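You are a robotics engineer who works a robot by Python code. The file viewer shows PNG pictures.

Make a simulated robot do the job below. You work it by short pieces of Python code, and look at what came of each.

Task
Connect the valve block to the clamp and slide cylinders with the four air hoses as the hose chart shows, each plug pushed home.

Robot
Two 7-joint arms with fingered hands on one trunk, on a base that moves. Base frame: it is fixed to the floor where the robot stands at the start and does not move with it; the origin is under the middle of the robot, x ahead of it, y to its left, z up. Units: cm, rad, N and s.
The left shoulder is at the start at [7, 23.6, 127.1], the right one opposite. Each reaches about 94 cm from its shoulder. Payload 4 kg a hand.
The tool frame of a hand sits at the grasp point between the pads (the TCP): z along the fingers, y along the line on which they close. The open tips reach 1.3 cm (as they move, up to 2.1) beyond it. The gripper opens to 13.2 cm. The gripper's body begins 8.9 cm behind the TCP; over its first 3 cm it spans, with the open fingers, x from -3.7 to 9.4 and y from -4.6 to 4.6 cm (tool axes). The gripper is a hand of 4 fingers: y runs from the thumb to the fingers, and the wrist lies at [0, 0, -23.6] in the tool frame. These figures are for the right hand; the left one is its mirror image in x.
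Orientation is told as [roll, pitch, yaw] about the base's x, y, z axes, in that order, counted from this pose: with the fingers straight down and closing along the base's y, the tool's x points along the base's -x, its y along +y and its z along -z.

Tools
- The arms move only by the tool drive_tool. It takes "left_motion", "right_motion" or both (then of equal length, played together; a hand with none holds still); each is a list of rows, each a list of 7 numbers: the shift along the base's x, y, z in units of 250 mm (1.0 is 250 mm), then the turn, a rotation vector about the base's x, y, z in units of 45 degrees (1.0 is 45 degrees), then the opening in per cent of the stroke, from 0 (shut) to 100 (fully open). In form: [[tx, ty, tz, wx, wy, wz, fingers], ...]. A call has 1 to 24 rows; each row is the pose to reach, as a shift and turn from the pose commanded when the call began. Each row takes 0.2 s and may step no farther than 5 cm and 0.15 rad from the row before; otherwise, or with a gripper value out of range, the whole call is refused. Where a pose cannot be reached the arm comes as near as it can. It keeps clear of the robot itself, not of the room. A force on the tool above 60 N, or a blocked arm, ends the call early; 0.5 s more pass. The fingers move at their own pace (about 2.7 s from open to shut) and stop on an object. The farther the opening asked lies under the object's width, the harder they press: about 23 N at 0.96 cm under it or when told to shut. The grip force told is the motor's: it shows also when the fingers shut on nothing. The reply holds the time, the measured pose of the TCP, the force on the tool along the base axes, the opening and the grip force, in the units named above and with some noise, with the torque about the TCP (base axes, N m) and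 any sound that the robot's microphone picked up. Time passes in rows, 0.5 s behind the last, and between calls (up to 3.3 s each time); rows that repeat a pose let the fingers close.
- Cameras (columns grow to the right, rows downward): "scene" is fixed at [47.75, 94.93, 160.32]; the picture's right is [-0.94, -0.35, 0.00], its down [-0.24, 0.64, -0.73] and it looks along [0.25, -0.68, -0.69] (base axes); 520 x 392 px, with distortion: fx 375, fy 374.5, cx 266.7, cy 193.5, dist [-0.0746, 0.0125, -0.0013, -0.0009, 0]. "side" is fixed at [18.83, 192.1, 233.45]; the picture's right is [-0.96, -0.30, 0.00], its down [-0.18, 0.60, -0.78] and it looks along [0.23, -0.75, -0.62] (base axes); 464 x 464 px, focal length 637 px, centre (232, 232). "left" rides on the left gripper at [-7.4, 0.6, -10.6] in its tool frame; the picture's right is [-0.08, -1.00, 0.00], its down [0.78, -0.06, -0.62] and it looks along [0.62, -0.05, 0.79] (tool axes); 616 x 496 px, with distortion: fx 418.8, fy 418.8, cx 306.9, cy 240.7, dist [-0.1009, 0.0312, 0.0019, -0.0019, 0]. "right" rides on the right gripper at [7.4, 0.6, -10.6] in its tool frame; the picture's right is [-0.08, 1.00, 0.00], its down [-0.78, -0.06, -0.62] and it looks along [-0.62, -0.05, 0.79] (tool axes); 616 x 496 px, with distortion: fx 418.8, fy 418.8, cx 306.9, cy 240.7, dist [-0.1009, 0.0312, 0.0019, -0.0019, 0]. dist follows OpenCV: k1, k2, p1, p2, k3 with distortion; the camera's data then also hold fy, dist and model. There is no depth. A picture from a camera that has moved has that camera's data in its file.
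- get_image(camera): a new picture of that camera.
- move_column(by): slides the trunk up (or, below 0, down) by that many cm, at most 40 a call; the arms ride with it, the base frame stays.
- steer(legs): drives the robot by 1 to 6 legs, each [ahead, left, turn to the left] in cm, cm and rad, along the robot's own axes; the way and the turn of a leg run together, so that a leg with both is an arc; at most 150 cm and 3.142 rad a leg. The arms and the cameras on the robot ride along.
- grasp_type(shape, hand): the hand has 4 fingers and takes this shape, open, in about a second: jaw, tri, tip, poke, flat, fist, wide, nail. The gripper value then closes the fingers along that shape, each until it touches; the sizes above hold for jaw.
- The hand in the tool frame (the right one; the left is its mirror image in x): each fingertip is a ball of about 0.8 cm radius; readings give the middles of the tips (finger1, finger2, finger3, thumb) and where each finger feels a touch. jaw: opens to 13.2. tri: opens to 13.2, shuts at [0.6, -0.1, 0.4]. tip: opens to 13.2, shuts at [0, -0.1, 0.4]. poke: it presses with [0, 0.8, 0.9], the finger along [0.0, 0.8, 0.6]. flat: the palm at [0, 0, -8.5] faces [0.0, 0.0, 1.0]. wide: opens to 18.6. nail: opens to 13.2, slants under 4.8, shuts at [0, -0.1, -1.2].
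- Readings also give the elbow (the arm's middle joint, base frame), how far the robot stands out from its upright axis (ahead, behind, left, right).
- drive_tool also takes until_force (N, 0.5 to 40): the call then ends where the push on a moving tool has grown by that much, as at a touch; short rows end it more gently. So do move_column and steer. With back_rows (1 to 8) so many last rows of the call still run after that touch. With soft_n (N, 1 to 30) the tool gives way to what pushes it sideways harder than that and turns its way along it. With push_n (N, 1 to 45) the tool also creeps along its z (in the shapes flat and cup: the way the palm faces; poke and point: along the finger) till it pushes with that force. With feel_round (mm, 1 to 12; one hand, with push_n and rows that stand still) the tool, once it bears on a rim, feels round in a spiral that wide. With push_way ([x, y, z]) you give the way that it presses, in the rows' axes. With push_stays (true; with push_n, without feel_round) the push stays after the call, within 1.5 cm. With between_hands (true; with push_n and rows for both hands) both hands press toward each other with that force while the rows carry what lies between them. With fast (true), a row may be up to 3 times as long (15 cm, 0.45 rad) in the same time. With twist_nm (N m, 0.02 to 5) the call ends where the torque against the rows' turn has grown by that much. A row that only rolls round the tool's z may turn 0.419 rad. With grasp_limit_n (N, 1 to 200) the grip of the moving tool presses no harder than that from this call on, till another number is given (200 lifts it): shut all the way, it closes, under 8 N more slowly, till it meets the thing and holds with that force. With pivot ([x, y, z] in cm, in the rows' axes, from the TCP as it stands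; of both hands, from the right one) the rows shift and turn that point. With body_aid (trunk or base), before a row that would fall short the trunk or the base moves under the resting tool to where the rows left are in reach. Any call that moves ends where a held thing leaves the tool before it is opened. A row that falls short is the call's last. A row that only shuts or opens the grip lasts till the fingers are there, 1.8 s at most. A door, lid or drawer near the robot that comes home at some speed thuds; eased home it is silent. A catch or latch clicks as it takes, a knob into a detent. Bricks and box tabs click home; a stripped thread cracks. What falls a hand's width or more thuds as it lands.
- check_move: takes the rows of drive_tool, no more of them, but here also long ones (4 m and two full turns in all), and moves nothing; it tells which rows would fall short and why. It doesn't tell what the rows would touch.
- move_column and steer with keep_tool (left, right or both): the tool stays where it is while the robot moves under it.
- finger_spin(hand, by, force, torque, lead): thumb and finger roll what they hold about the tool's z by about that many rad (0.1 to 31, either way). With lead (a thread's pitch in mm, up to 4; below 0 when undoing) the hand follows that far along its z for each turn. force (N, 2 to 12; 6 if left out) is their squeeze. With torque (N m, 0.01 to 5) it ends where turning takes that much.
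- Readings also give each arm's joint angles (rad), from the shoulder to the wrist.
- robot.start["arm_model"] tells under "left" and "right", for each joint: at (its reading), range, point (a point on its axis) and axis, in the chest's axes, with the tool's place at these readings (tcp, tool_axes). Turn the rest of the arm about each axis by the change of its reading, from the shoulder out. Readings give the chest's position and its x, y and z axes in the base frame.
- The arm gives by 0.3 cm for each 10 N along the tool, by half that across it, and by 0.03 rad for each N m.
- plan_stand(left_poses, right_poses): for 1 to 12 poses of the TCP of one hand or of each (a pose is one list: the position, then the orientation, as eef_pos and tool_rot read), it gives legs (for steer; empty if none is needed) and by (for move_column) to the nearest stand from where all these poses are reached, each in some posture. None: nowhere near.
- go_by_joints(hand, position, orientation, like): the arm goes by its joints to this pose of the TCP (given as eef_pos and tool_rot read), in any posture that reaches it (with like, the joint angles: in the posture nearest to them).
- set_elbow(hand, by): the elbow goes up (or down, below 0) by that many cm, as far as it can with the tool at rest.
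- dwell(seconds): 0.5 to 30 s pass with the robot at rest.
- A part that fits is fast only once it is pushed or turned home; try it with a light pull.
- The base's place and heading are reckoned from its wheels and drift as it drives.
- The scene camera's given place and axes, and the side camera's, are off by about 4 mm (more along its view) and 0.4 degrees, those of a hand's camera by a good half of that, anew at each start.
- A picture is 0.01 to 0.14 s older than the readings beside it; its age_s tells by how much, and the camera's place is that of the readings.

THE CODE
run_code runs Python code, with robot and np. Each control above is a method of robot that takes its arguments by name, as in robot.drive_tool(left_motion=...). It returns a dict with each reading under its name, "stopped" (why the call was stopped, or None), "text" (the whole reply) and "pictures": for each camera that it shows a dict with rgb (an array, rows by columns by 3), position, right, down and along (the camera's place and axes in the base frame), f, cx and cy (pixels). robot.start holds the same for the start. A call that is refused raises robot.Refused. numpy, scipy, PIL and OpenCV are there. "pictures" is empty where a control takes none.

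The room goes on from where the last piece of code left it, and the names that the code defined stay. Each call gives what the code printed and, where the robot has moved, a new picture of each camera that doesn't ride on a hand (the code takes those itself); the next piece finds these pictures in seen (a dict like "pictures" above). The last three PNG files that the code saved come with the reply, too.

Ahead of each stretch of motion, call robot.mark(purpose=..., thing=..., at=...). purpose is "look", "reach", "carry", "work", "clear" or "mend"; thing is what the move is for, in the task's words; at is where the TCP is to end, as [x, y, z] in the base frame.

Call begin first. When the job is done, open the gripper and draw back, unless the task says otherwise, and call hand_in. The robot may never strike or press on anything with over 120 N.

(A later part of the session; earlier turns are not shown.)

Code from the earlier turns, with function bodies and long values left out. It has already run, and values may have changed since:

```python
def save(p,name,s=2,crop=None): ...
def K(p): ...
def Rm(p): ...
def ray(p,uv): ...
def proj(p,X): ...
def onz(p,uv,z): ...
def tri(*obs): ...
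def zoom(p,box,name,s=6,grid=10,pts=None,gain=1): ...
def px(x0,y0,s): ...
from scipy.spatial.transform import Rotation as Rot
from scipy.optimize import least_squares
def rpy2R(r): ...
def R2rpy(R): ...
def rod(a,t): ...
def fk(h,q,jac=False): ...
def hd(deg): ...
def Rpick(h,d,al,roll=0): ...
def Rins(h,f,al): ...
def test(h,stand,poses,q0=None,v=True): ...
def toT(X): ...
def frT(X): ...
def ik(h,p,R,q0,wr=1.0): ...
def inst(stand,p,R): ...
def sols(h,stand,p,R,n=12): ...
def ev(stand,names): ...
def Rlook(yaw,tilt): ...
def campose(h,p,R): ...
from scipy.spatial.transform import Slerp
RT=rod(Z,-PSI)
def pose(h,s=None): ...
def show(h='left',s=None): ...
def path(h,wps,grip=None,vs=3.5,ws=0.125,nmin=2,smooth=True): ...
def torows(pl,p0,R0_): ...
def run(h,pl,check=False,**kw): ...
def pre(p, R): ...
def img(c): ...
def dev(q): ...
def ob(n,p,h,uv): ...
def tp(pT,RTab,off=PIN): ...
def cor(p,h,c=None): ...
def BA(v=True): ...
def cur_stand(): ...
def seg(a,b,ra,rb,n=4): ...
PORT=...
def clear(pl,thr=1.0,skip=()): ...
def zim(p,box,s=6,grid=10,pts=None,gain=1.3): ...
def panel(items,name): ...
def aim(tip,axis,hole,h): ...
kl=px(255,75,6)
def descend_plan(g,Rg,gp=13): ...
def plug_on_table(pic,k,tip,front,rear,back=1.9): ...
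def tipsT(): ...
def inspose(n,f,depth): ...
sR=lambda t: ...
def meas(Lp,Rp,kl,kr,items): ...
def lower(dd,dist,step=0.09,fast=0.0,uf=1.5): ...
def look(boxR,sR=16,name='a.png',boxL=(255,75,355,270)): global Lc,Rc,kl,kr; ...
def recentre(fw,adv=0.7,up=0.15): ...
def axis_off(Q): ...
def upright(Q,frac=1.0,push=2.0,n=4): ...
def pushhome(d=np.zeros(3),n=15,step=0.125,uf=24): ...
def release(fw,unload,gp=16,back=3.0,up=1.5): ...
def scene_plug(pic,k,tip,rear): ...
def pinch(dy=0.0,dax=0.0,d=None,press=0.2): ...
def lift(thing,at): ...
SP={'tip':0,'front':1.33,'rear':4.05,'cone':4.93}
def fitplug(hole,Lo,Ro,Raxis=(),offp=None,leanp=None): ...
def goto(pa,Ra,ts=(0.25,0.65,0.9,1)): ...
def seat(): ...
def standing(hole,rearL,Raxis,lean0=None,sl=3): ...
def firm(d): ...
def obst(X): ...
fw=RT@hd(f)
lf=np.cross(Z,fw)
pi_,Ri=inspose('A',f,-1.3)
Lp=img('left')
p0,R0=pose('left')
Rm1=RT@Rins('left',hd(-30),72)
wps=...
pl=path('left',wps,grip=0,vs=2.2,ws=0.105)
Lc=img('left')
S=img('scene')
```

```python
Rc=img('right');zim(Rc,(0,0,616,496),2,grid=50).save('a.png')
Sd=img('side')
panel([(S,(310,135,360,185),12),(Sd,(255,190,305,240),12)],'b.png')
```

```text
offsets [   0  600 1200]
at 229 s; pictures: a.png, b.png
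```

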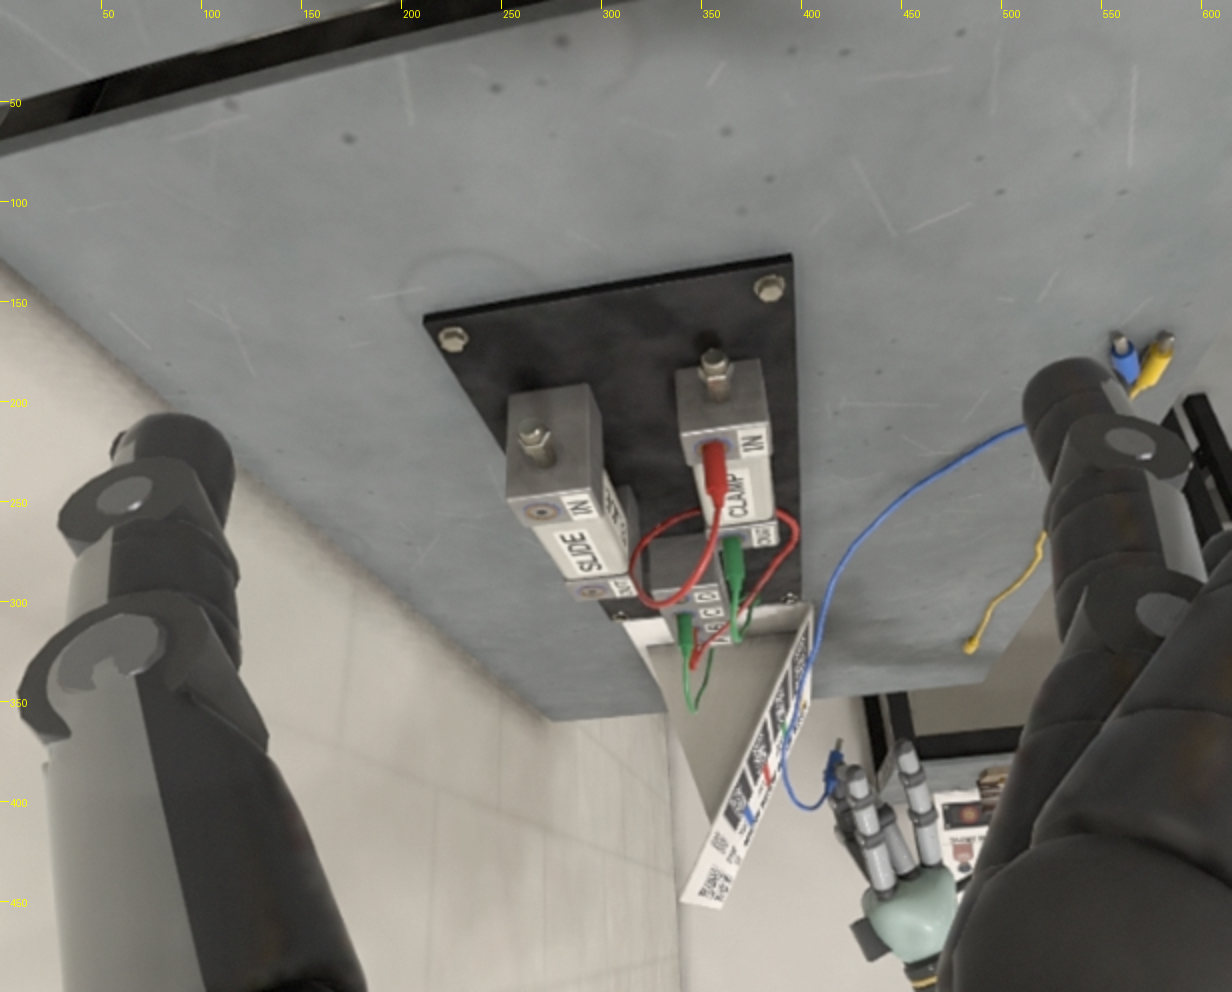

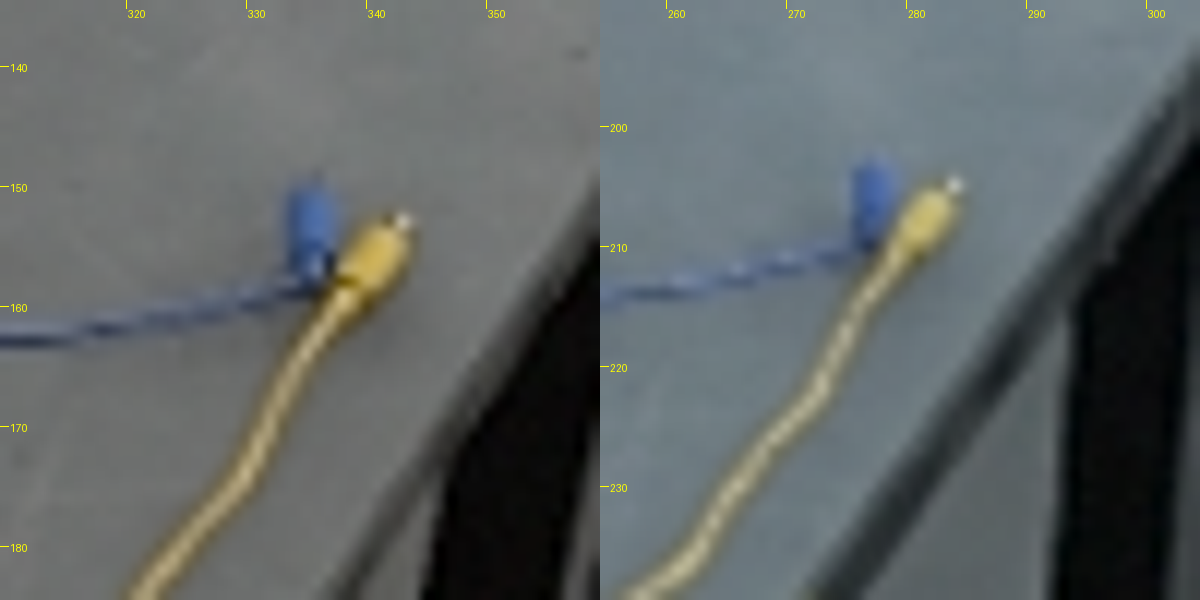

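```python
run('left',pl[17:]);show()
Lc=img('left');zim(Lc,(0,0,616,496),2,grid=50).save('a.png')
S=img('scene');Rc=img('right')
panel([(S,(175,100,275,200),6),(Rc,(300,280,410,390),6)],'b.png')
```

```text
t 233.6 stopped None | T [87.13 34.32 98.58] rpy [-0.009, 0.696, -2.004] F [-0.6, -0.6, -0.4] M [0.0, -0.01, 0.0] gap 0.54 grip 3.2
   tips [[-2.3, 9.01, -0.25], [0.03, 1.07, 0.62], [2.25, 9.11, -0.26], [-0.08, -1.23, 0.45]] q [1.501, 0.185, -2.093, 1.009, -1.436, -0.384, 2.143]
   > left_touch: [-, [0.14, 0.6, 0.67], -, [0.19, -0.6, 0.69]]
   > left joints allow a turn about the tool's z of: [5.236, -0.873]
offsets [   0  600 1260]
at 234 s; pictures: scene, side, a.png, b.png
```

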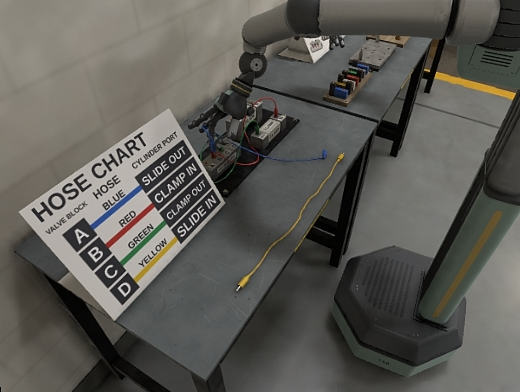

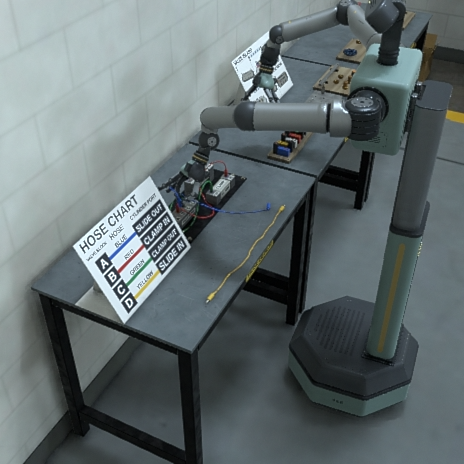

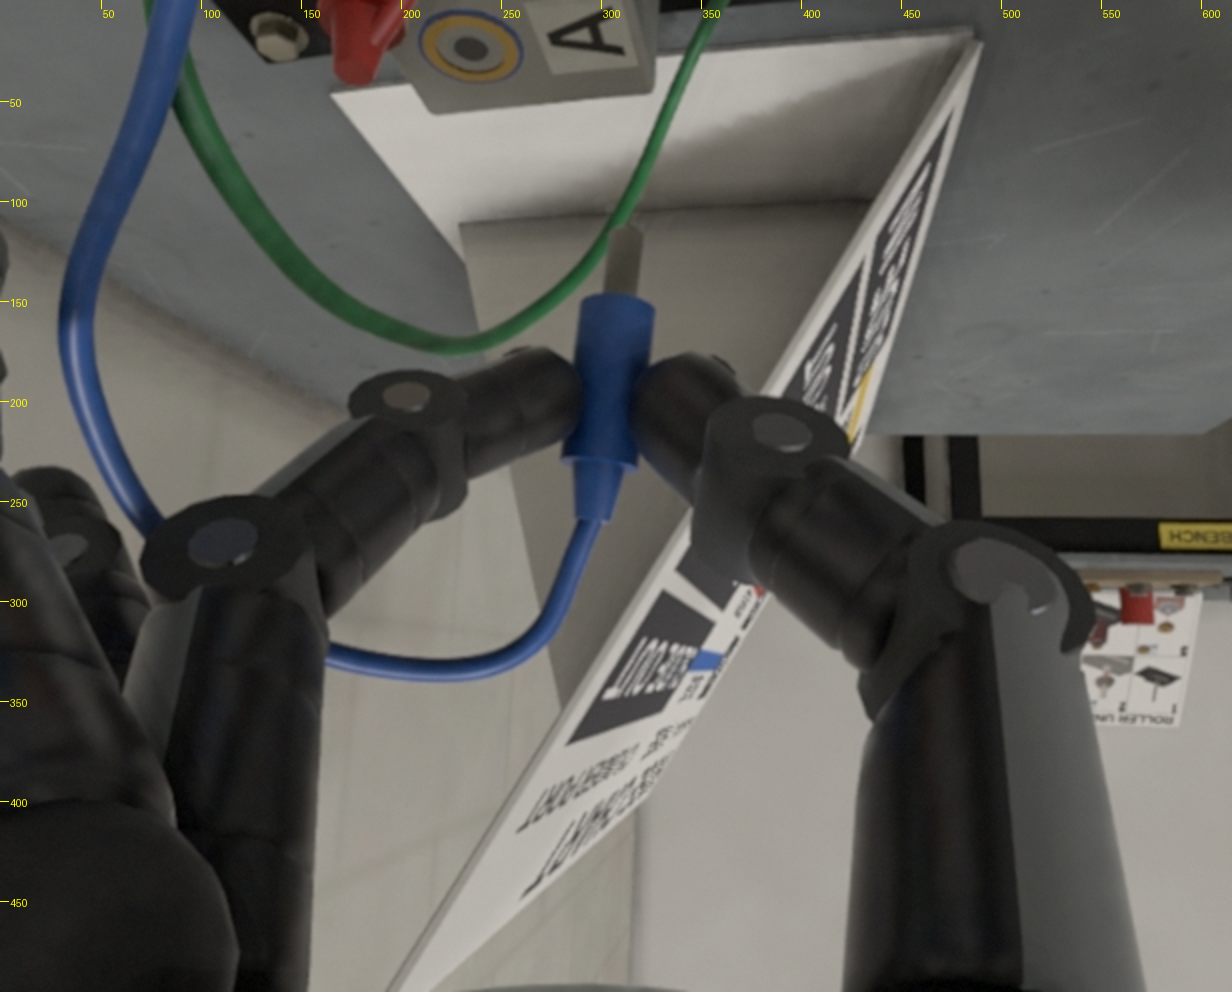

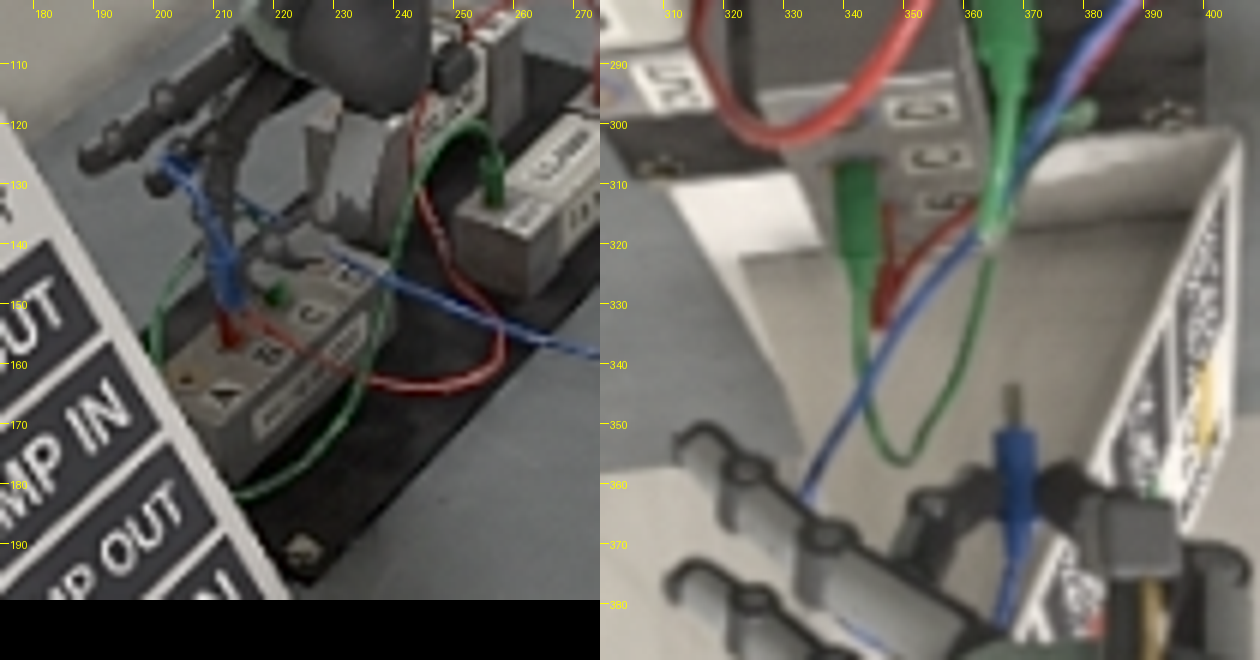

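```python
pl2=[(pi_+frT(v),Ri,0) for v in ([-3.4,0,2.9],[-3.3,0,2.0],[-3.1,0,1.2],[-2.6,0,0.65],[-1.9,0,0.35],[-1.2,0,0.2],[-0.6,0,0.1],[-0.2,0,0.03],[0,0,0])]
run('left',pl2,until_force=5);show()
Lc=img('left');zim(Lc,(0,0,616,496),2,grid=50).save('b.png')
look((320,300,370,375),14,boxL=(255,60,355,270))
S=img('scene');zim(S,(180,125,240,185),14).save('c.png')
```

```text
t 237.2 stopped None | T [90.63 34.6  95.31] rpy [0.007, 0.697, -1.992] F [0.1, 0.4, -0.2] M [0.01, -0.03, 0.0] gap 0.53 grip 3.2
   tips [[-2.3, 9.01, -0.25], [0.03, 1.07, 0.62], [2.25, 9.11, -0.26], [-0.08, -1.23, 0.45]] q [1.396, 0.056, -2.133, 0.658, -1.307, -0.332, 1.955]
   > left_touch: [-, [0.17, 0.39, 0.69], -, [0.23, -0.61, 0.74]]
   > left joints allow a turn about the tool's z of: [5.061, -4.538]
offsets [   0  600 1300]
at 237 s; pictures: scene, side, b.png, a.png, c.png
```

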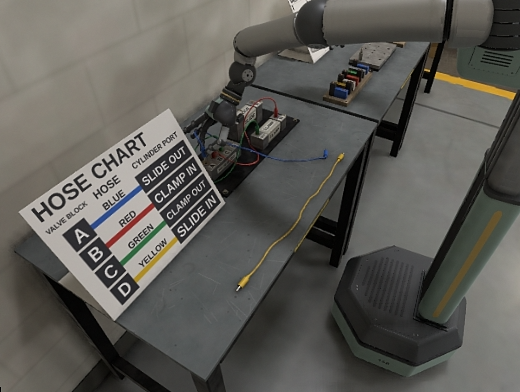

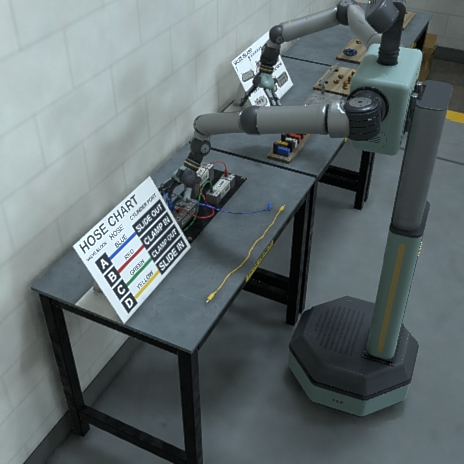

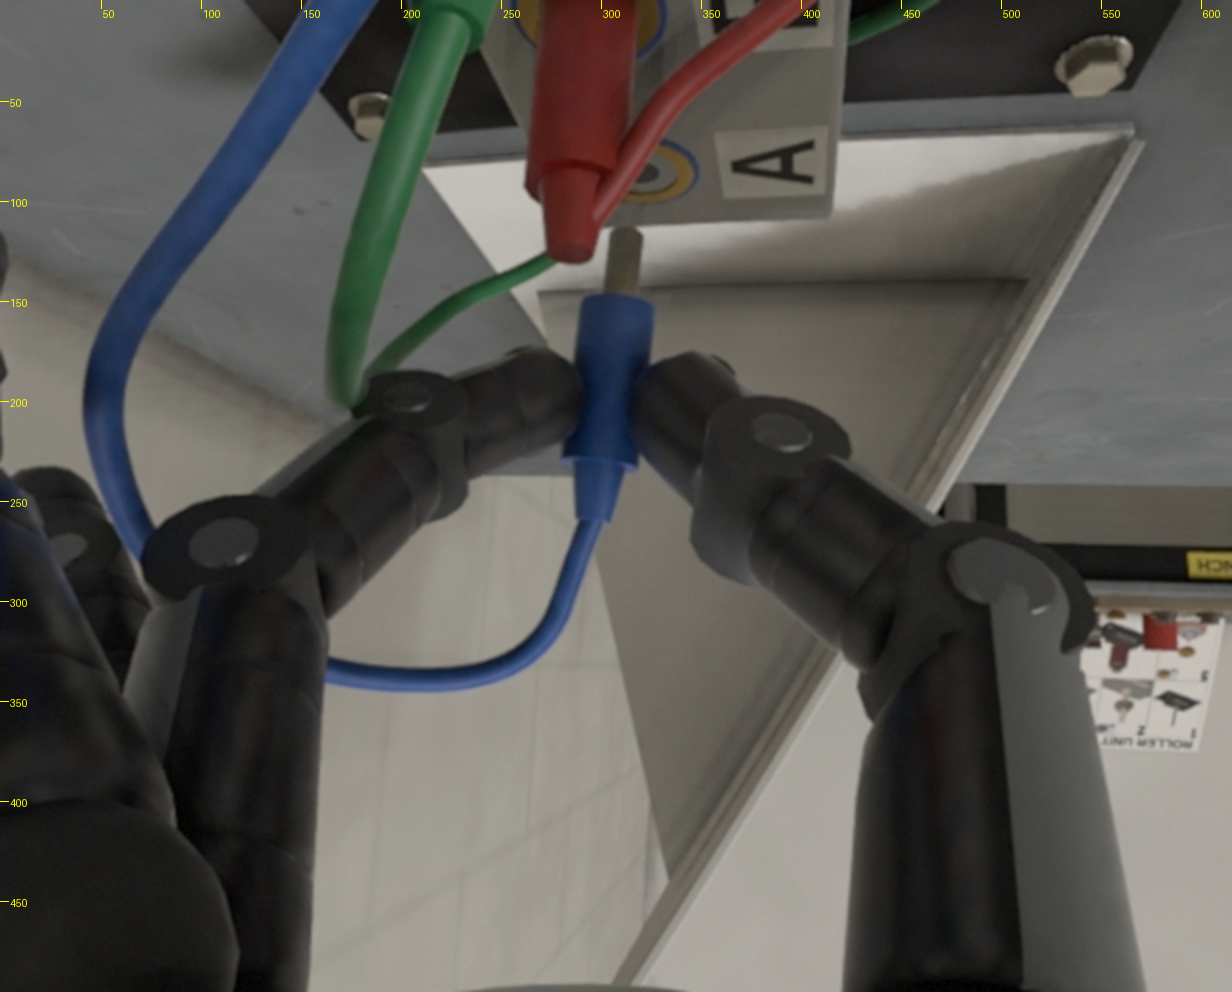

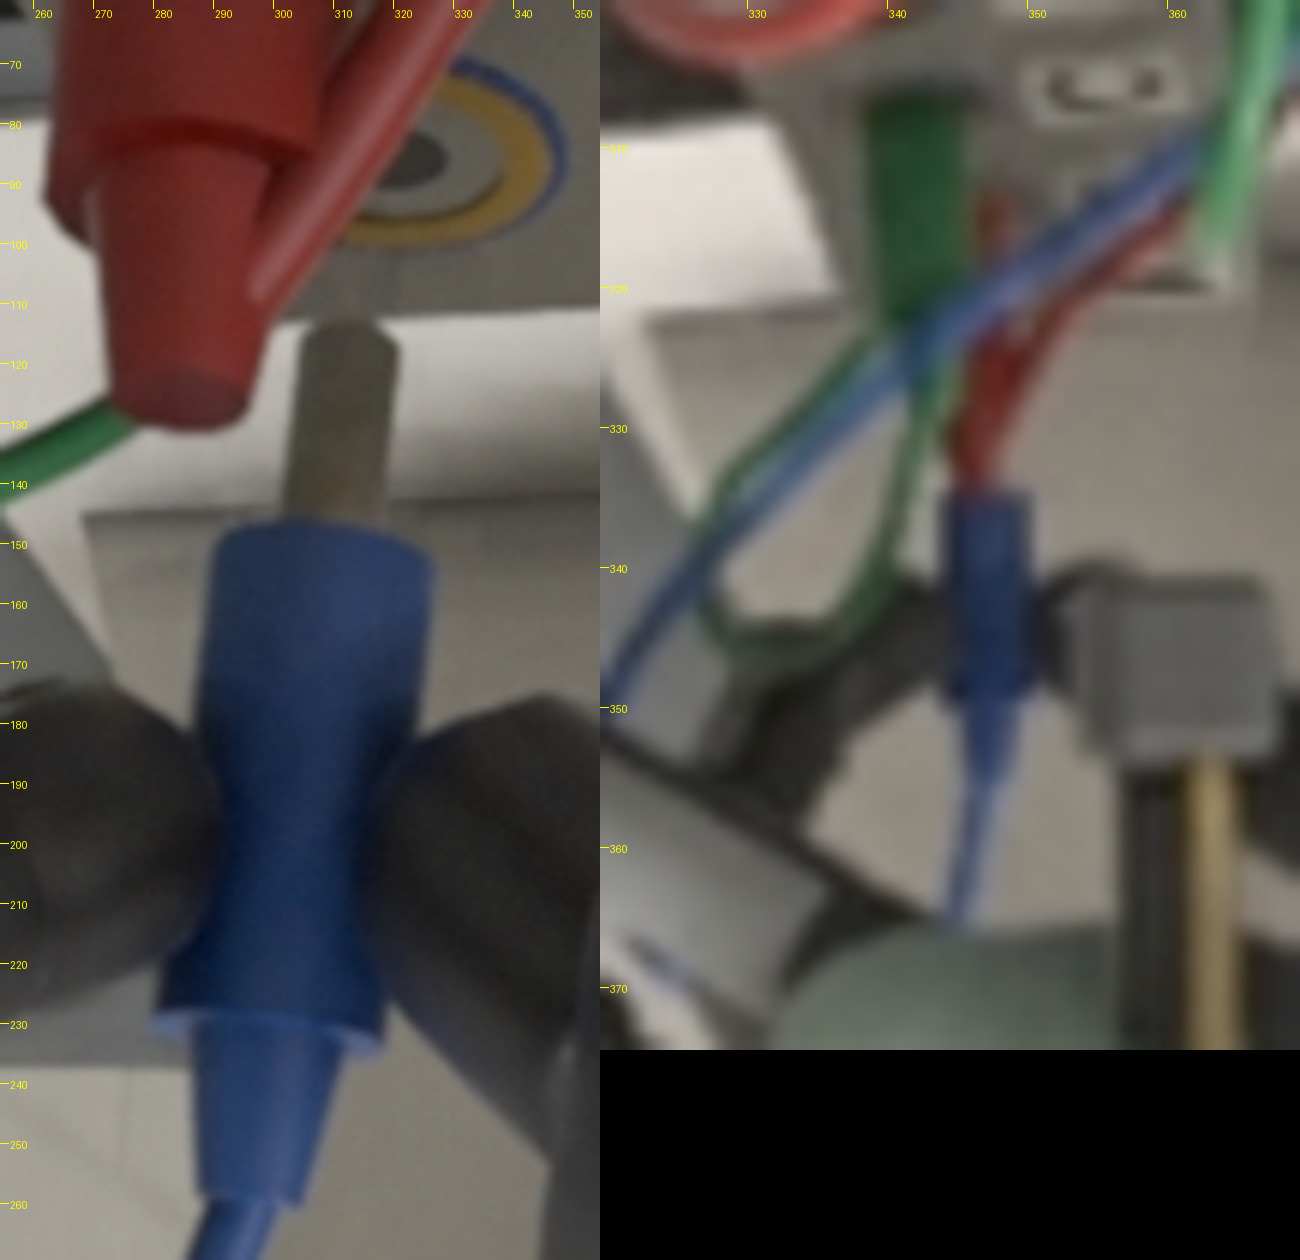

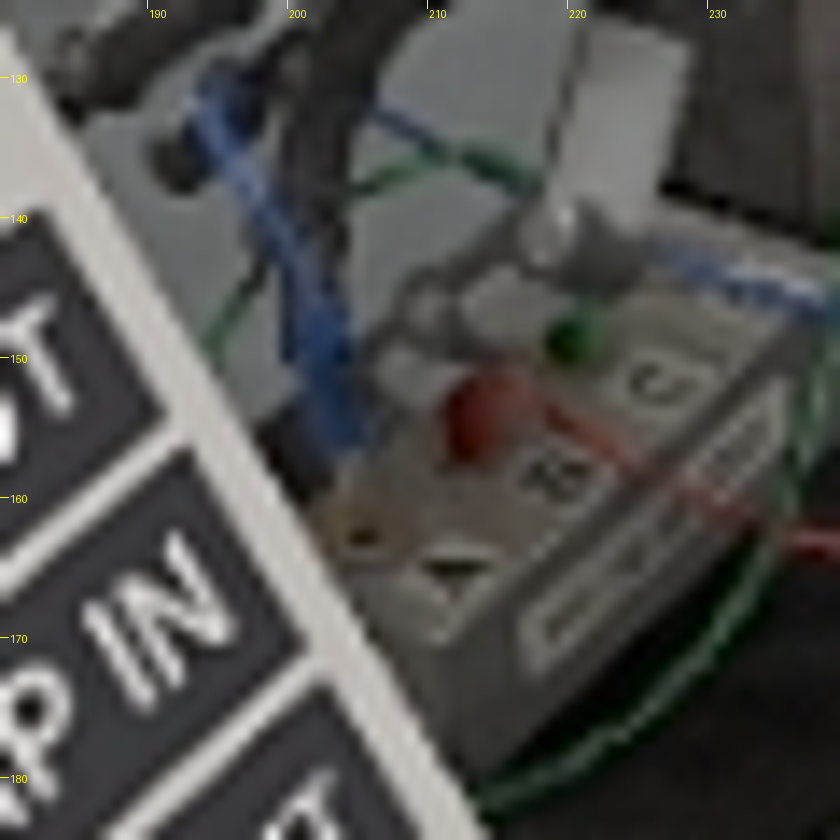

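```python
def fit1(holeL,Lo,zh=90.3,offp=0.57,extra=()):
    cl=cor(Lc,'left');p,R=pose('left');X=onz(cl,kl(*holeL),zh);c_=p+R@np.array([0,-0.05,0.47])
    def pts(x): a=np.r_[x[3:5],1];a/=np.linalg.norm(a);return x[:3],a
    def nrm(a): n_=np.cross(R[:,1],a);return n_*np.sign(n_@R[:,2])/np.linalg.norm(n_)
    def f(x):
        t,a=pts(x);r=list(np.ravel([(proj(cl,t+SP[n]*a)-kl(*uv))/np.array([0.5,0.8]) for n,uv in Lo.items()]))
        r.append(((t+3.3*a-c_)@nrm(a)-offp)/0.05);r.append((np.degrees(np.arcsin((R.T@a)@[0.788,0,0.616]))-0)/3)
        return np.array(r)
    s=least_squares(f,np.r_[X+[0,0,1],0,0]);t,a=pts(s.x);at=toT(a)
    print('hole',toT(X),'tip',toT(t),'hole-tip',toT(X-t),'fwd',((X-t)@fw).round(2),'left',((X-t)@lf).round(2),'lean',np.degrees(at[:2]/at[2]),'fwd lean',np.degrees(a@fw).round(1),'res',s.fun.round(1))
    return {'hole':X,'tip':t,'rear':t+4.08*a}
print(SP)
Q=fit1((392,159),{'tip':(351,345),'front':(326,567),'rear':(267,1037),'cone':(250,1198)})
cs=cor(S,'scene');ks=px(180,125,14)
dS=np.array(ks(362,535))-proj(cs,Q['hole']);a=(Q['rear']-Q['tip'])/4.08
P=[proj(cs,Q['tip']+s*a)+dS for s in (0,1.3,4.08,5.2)]
zim(S,(190,135,220,170),24,pts=P).save('a.png');print(dS,[(np.array(q)+.5-[180,125])*14 for q in P])
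cr=cor(Rc,'right');print([(np.array(proj(cr,Q['tip']+s*a))+.5-[320-600/14,300])*14 for s in (0,1.3,4.08,5.2)])
```

```text
{'tip': 0, 'front': 1.3, 'rear': 4.08, 'cone': 4.95}
hole [90.53 36.08 90.3 ] tip [90.64 35.73 91.76] hole-tip [-0.11  0.36 -1.46] fwd 0.32 left 0.2 lean [ 2.41 -4.33] fwd lean -3.5 res [-0.1  1.3  0.1 -2.4  0.5  0.2 -0.4  0.8  0.3 -0.5]
[-0.03 -1.77] [array([359.6 , 469.65]), array([352.83, 417.38]), array([338.05, 303.03]), array([331.98, 255.95])]
[array([975.73, 424.34]), array([978.09, 521.17]), array([983.15, 733.79]), array([985.2 , 821.63])]
at 237 s; pictures: a.png
```

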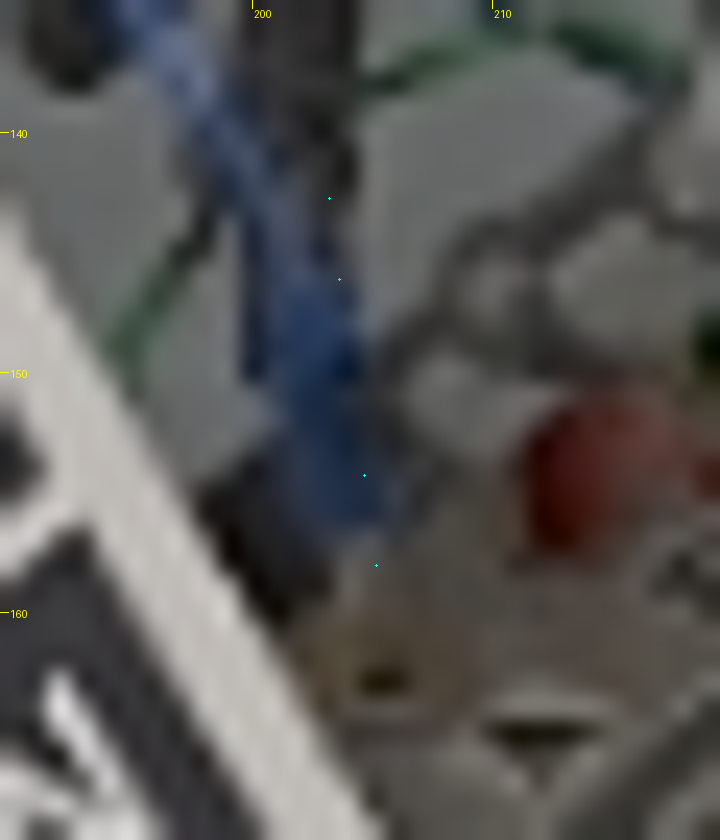

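```python
cl=cor(Lc,'left')
for zh in (90.3,90.45,90.55,90.65):
    Q=fit1((392,159),{'tip':(351,345),'front':(326,567),'rear':(267,1037),'cone':(250,1198)},zh=zh)
    th=np.linspace(0,2*np.pi,90);ring=np.array([proj(cl,Q['hole']+1.0725*np.array([np.cos(t),np.sin(t),0])) for t in th]);ring=(ring+.5-[255,60])*6
    dS=np.array(ks(362,535))-proj(cs,Q['hole']);a=(Q['rear']-Q['tip'])/4.08
    print('  ring',ring.min(0).round(),ring.max(0).round(),'scene',[((np.array(proj(cs,Q['tip']+s*a)+dS)+.5-[190,135])*24).round() for s in (1.3,4.08)])
```

```text
hole [90.53 36.08 90.3 ] tip [90.64 35.73 91.76] hole-tip [-0.11  0.36 -1.46] fwd 0.32 left 0.2 lean [ 2.41 -4.33] fwd lean -3.5 res [-0.1  1.3  0.1 -2.4  0.5  0.2 -0.4  0.8  0.3 -0.5]
  ring [212.  50.] [574. 255.] scene [array([365., 476.]), array([340., 279.])]
hole [90.49 35.86 90.45] tip [90.64 35.73 91.76] hole-tip [-0.16  0.13 -1.31] fwd 0.09 left 0.19 lean [ 2.41 -4.33] fwd lean -3.5 res [-0.1  1.3  0.1 -2.4  0.5  0.2 -0.4  0.8  0.3 -0.5]
  ring [208.  48.] [577. 256.] scene [array([352., 494.]), array([327., 298.])]
hole [90.45 35.7  90.55] tip [90.64 35.73 91.76] hole-tip [-0.19 -0.02 -1.21] fwd -0.07 left 0.18 lean [ 2.41 -4.33] fwd lean -3.5 res [-0.1  1.3  0.1 -2.4  0.5  0.2 -0.4  0.8  0.3 -0.5]
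  ring [206.  47.] [579. 257.] scene [array([344., 506.]), array([318., 310.])]
hole [90.42 35.55 90.65] tip [90.64 35.73 91.76] hole-tip [-0.22 -0.17 -1.11] fwd -0.23 left 0.17 lean [ 2.41 -4.33] fwd lean -3.5 res [-0.1  1.3  0.1 -2.4  0.5  0.2 -0.4  0.8  0.3 -0.5]
  ring [204.  45.] [582. 258.] scene [array([335., 519.]), array([310., 323.])]
at 237 s; pictures: none, as the robot has not moved
```

```python
Q=fit1((392,159),{'tip':(351,345),'front':(326,567),'rear':(267,1037),'cone':(250,1198)},zh=90.48)
ax=Q['tip']-Q['rear'];ax=ax-0.5*(ax@fw)*fw
pa,Ra=aim(Q['tip'],ax,Q['hole']-0.03*fw,0.5)
robot.mark(purpose='work',thing='blue hose plug into port A',at=(pa-[0,0,2.0]).tolist())
goto(pa,Ra)
lower(np.zeros(3),1.5,uf=1.8)
look((320,300,370,375),14,boxL=(255,60,355,270))
S=img('scene');zim(S,(190,135,220,170),24).save('c.png')
```

```text
hole [90.48 35.81 90.48] tip [90.64 35.73 91.76] hole-tip [-0.17  0.08 -1.28] fwd 0.04 left 0.18 lean [ 2.41 -4.33] fwd lean -3.5 res [-0.1  1.3  0.1 -2.4  0.5  0.2 -0.4  0.8  0.3 -0.5]
t 238.2 stopped None | T [90.19 34.96 94.52] rpy [0.079, 0.665, -1.948] F [-0.5, 0.5, 0.4] M [0.01, -0.03, 0.02] gap 0.53 grip 2.5
   tips [[-2.3, 9.01, -0.25], [0.03, 1.07, 0.62], [2.25, 9.11, -0.26], [-0.08, -1.23, 0.45]] q [1.417, 0.143, -2.107, 0.813, -1.271, -0.38, 2.032]
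   > left_touch: [-, [0.16, 0.53, 0.78], -, [0.2, -0.66, 0.66]]
   > left joints allow a turn about the tool's z of: [5.236, -4.538]
t 241.3 stopped stopped in row 13 (left hand): the force on the tool changed by as much as was asked; the commanded pose now lies on the row's line, as far along as the tool got | T [90.19 34.89 93.75] rpy [0.078, 0.665, -1.948] F [-0.2, -0.7, 1.0] M [0.0, -0.05, 0.02] gap 0.53 grip 3.5
   tips [[-2.3, 9.01, -0.25], [-0.09, 1.07, 0.59], [2.25, 9.11, -0.26], [-0.08, -1.23, 0.45]] q [1.398, 0.133, -2.11, 0.782, -1.255, -0.38, 2.018]
   > left_touch: [-, [0.25, 0.55, 0.7], -, [0.34, -0.6, 0.61]]
   > left joints allow a turn about the tool's z of: [5.236, -4.363]
   > stopped in row 13 (left hand): the force on the tool changed by as much as was asked; the commanded pose now lies on the row's line, as far along as the tool got
went [ 0.   -0.07 -0.77]
offsets [   0  600 1300]
at 241 s; pictures: scene, side, a.png, c.png
```

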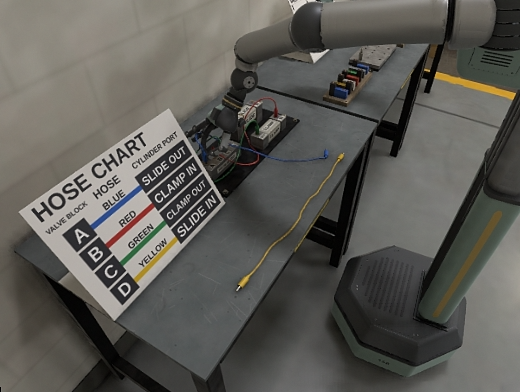

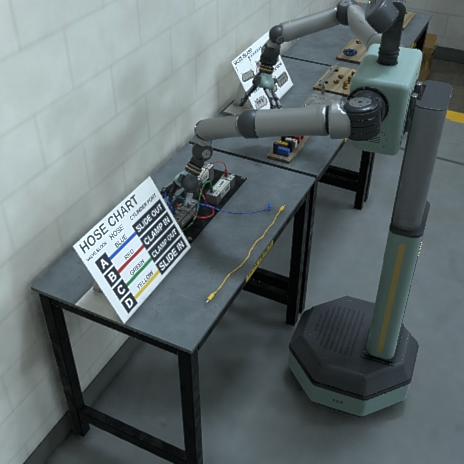

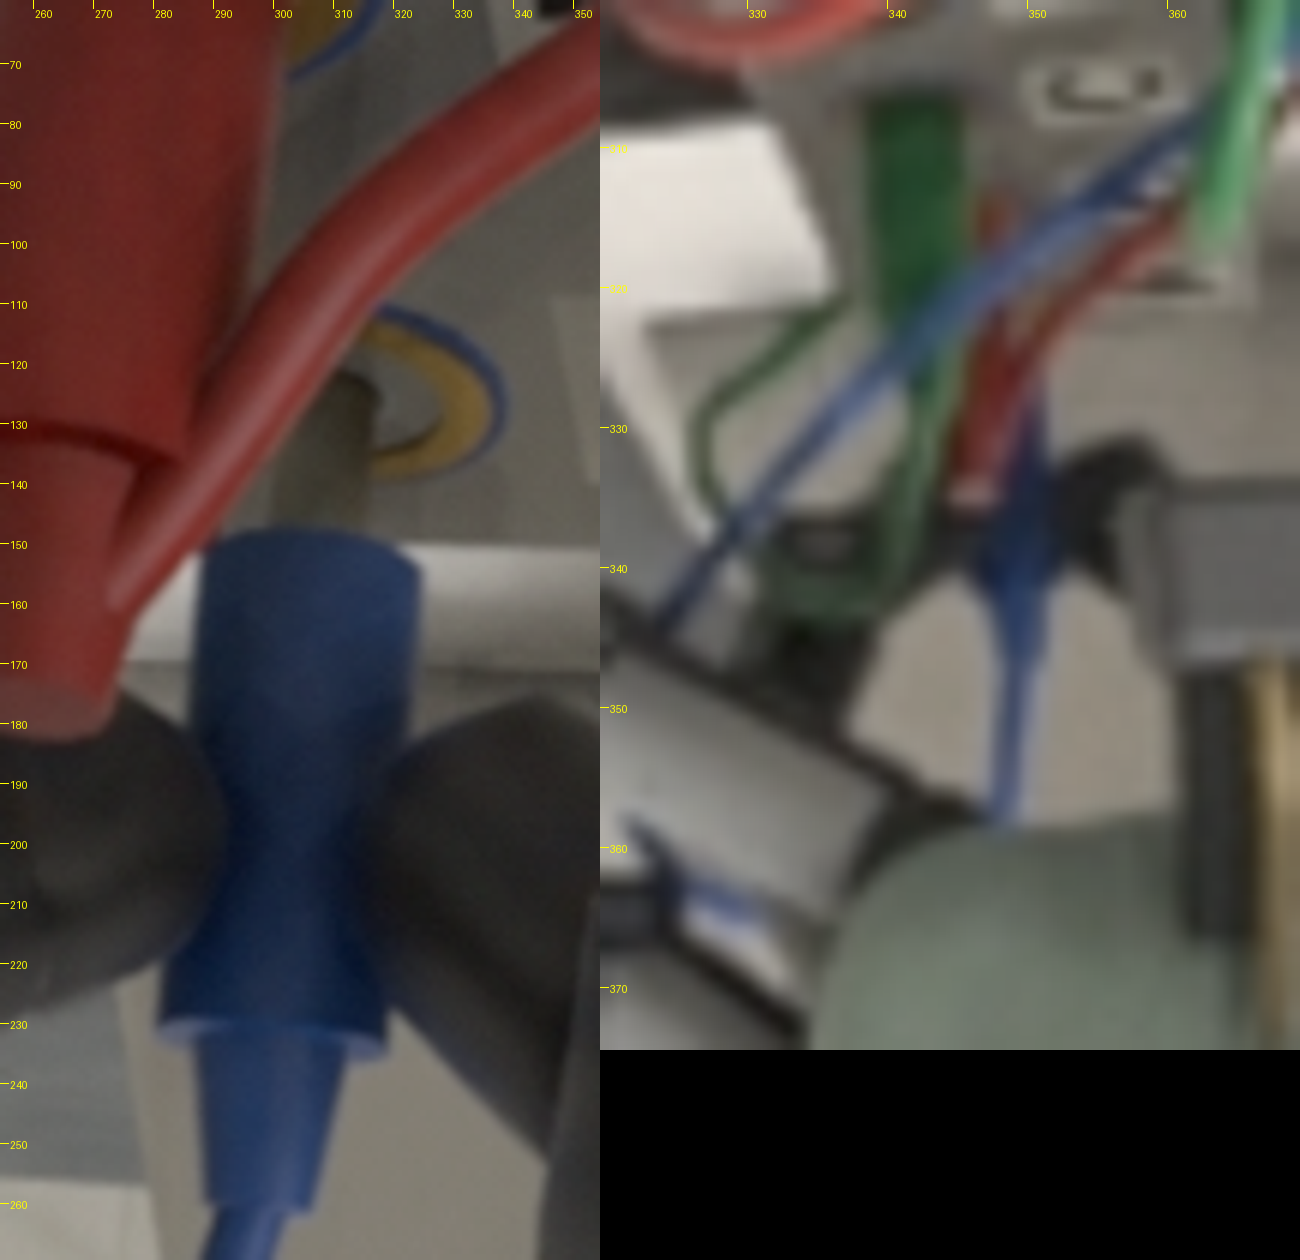

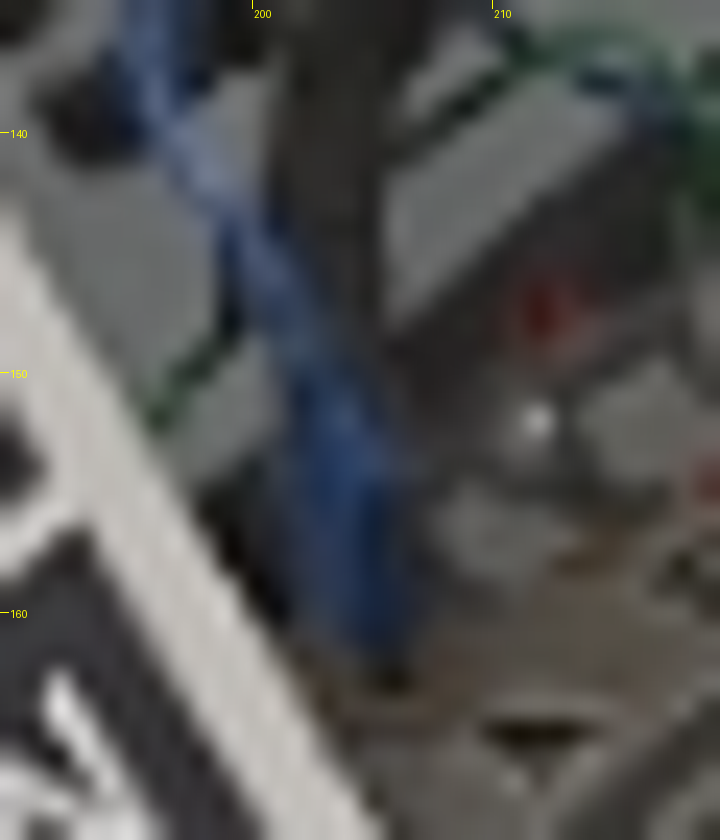

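```python
seat()
recentre(fw,0.75,0.25)
look((320,300,370,375),14,boxL=(255,60,355,270))
S=img('scene');zim(S,(190,135,220,170),24).save('c.png')
```

```text
t 242.6 stopped stopped in row 4 (left hand): the force on the tool changed by as much as was asked; the commanded pose now lies on the row's line, as far along as the tool got | T [90.08 34.89 93.51] rpy [0.078, 0.665, -1.948] F [1.2, -1.2, 1.3] M [0.02, -0.01, -0.02] gap 0.51 grip 2.8
   tips [[-2.3, 9.01, -0.25], [-0.04, 0.98, 0.43], [2.25, 9.11, -0.26], [-0.08, -1.23, 0.45]] q [1.396, 0.134, -2.108, 0.784, -1.255, -0.382, 2.019]
   > left_touch: [-, [0.25, 0.46, 0.68], -, [0.28, -0.58, 0.59]]
   > left joints allow a turn about the tool's z of: [5.236, -4.363]
   > stopped in row 4 (left hand): the force on the tool changed by as much as was asked; the commanded pose now lies on the row's line, as far along as the tool got
t 244.1 stopped None | T [90.41 35.62 93.83] rpy [0.078, 0.665, -1.948] F [0.6, 1.5, 0.2] M [-0.02, 0.03, 0.03] gap 1.53 grip 0.1
   tips [[-2.37, 10.31, -1.17], [-0.05, 1.5, 0.44], [2.36, 9.93, -0.94], [0.04, -1.69, 0.42]] q [1.4, 0.145, -2.108, 0.778, -1.246, -0.379, 2.0]
   > left joints allow a turn about the tool's z of: [5.236, -4.538]
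offsets [   0  600 1300]
at 244 s; pictures: scene, side, a.png, c.png
```

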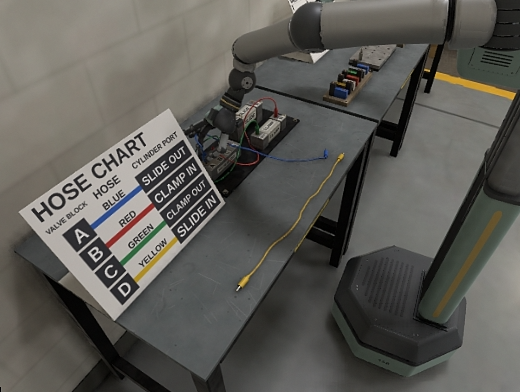

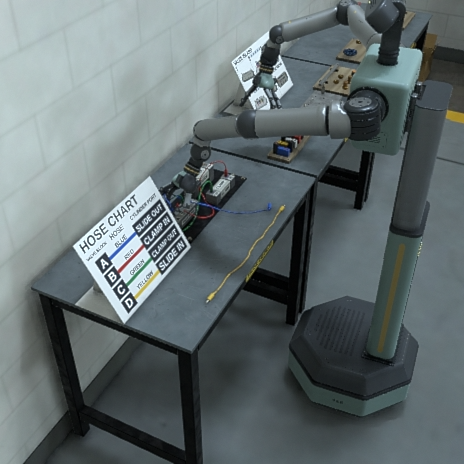

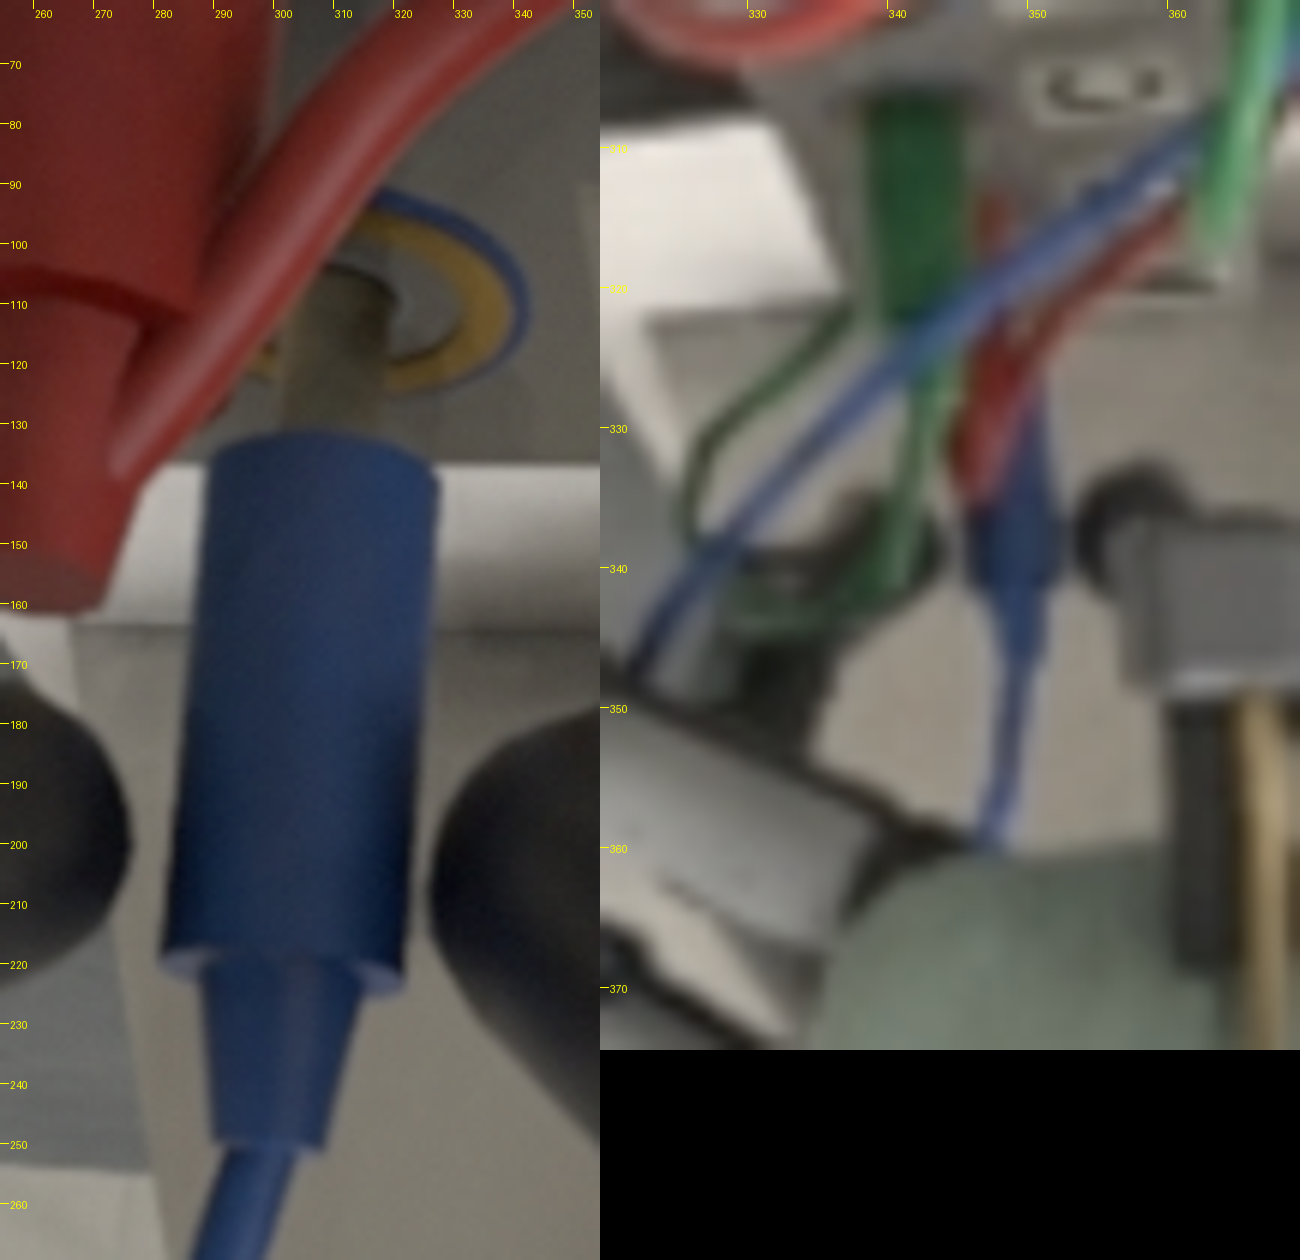

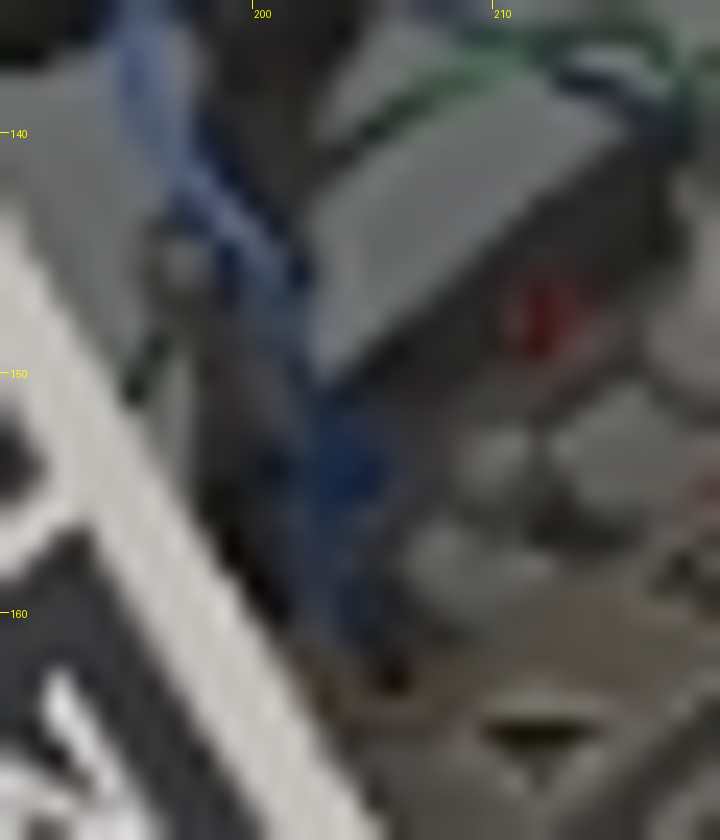

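```python
firm(0.12*fw+0.04*lf)
pushhome(-0.15*fw-0.25*(RT@hd(12)),n=16,step=0.145,uf=25)
look((320,300,370,375),14,boxL=(255,60,355,270))
```

```text
t 246.0 stopped None | T [90.21 35.68 94.  ] rpy [0.078, 0.665, -1.948] F [0.7, -1.0, 0.7] M [-0.01, -0.02, 0.02] gap 0.78 grip 8.8
   tips [[-2.35, 9.21, -0.29], [-0.04, 1.09, 0.57], [2.34, 9.03, -0.26], [0.08, -1.25, 0.26]] q [1.403, 0.152, -2.107, 0.789, -1.248, -0.382, 2.004]
   > left_mean force: [-0.02, 0.16, 0.34]
   > left_touch: [-, [-0.28, 0.67, 0.29], -, [-0.25, -0.63, 0.2]]
   > right_mean force: [0.1, 0.14, 0.02]
   > left joints allow a turn about the tool's z of: [5.236, -4.538]
t 249.5 stopped None | T [90.25 35.72 92.59] rpy [0.088, 0.674, -1.937] F [2.2, 3.5, 18.7] M [-0.02, 0.0, -0.04] gap 0.91 grip 19.7
   tips [[-2.36, 7.77, 0.47], [-0.03, 1.06, 0.41], [2.31, 7.8, 0.35], [0.07, -0.97, 0.17]] q [1.365, 0.124, -2.112, 0.721, -1.218, -0.387, 1.984]
   > left_touch: [-, [-0.16, 0.74, 0.35], -, [-0.15, -0.38, 0.03]]
   > left joints allow a turn about the tool's z of: [5.236, -4.363]
   > heard: snap
went [ 0.04  0.04 -1.41]
offsets [   0  600 1300]
at 250 s; pictures: scene, side, a.png
```

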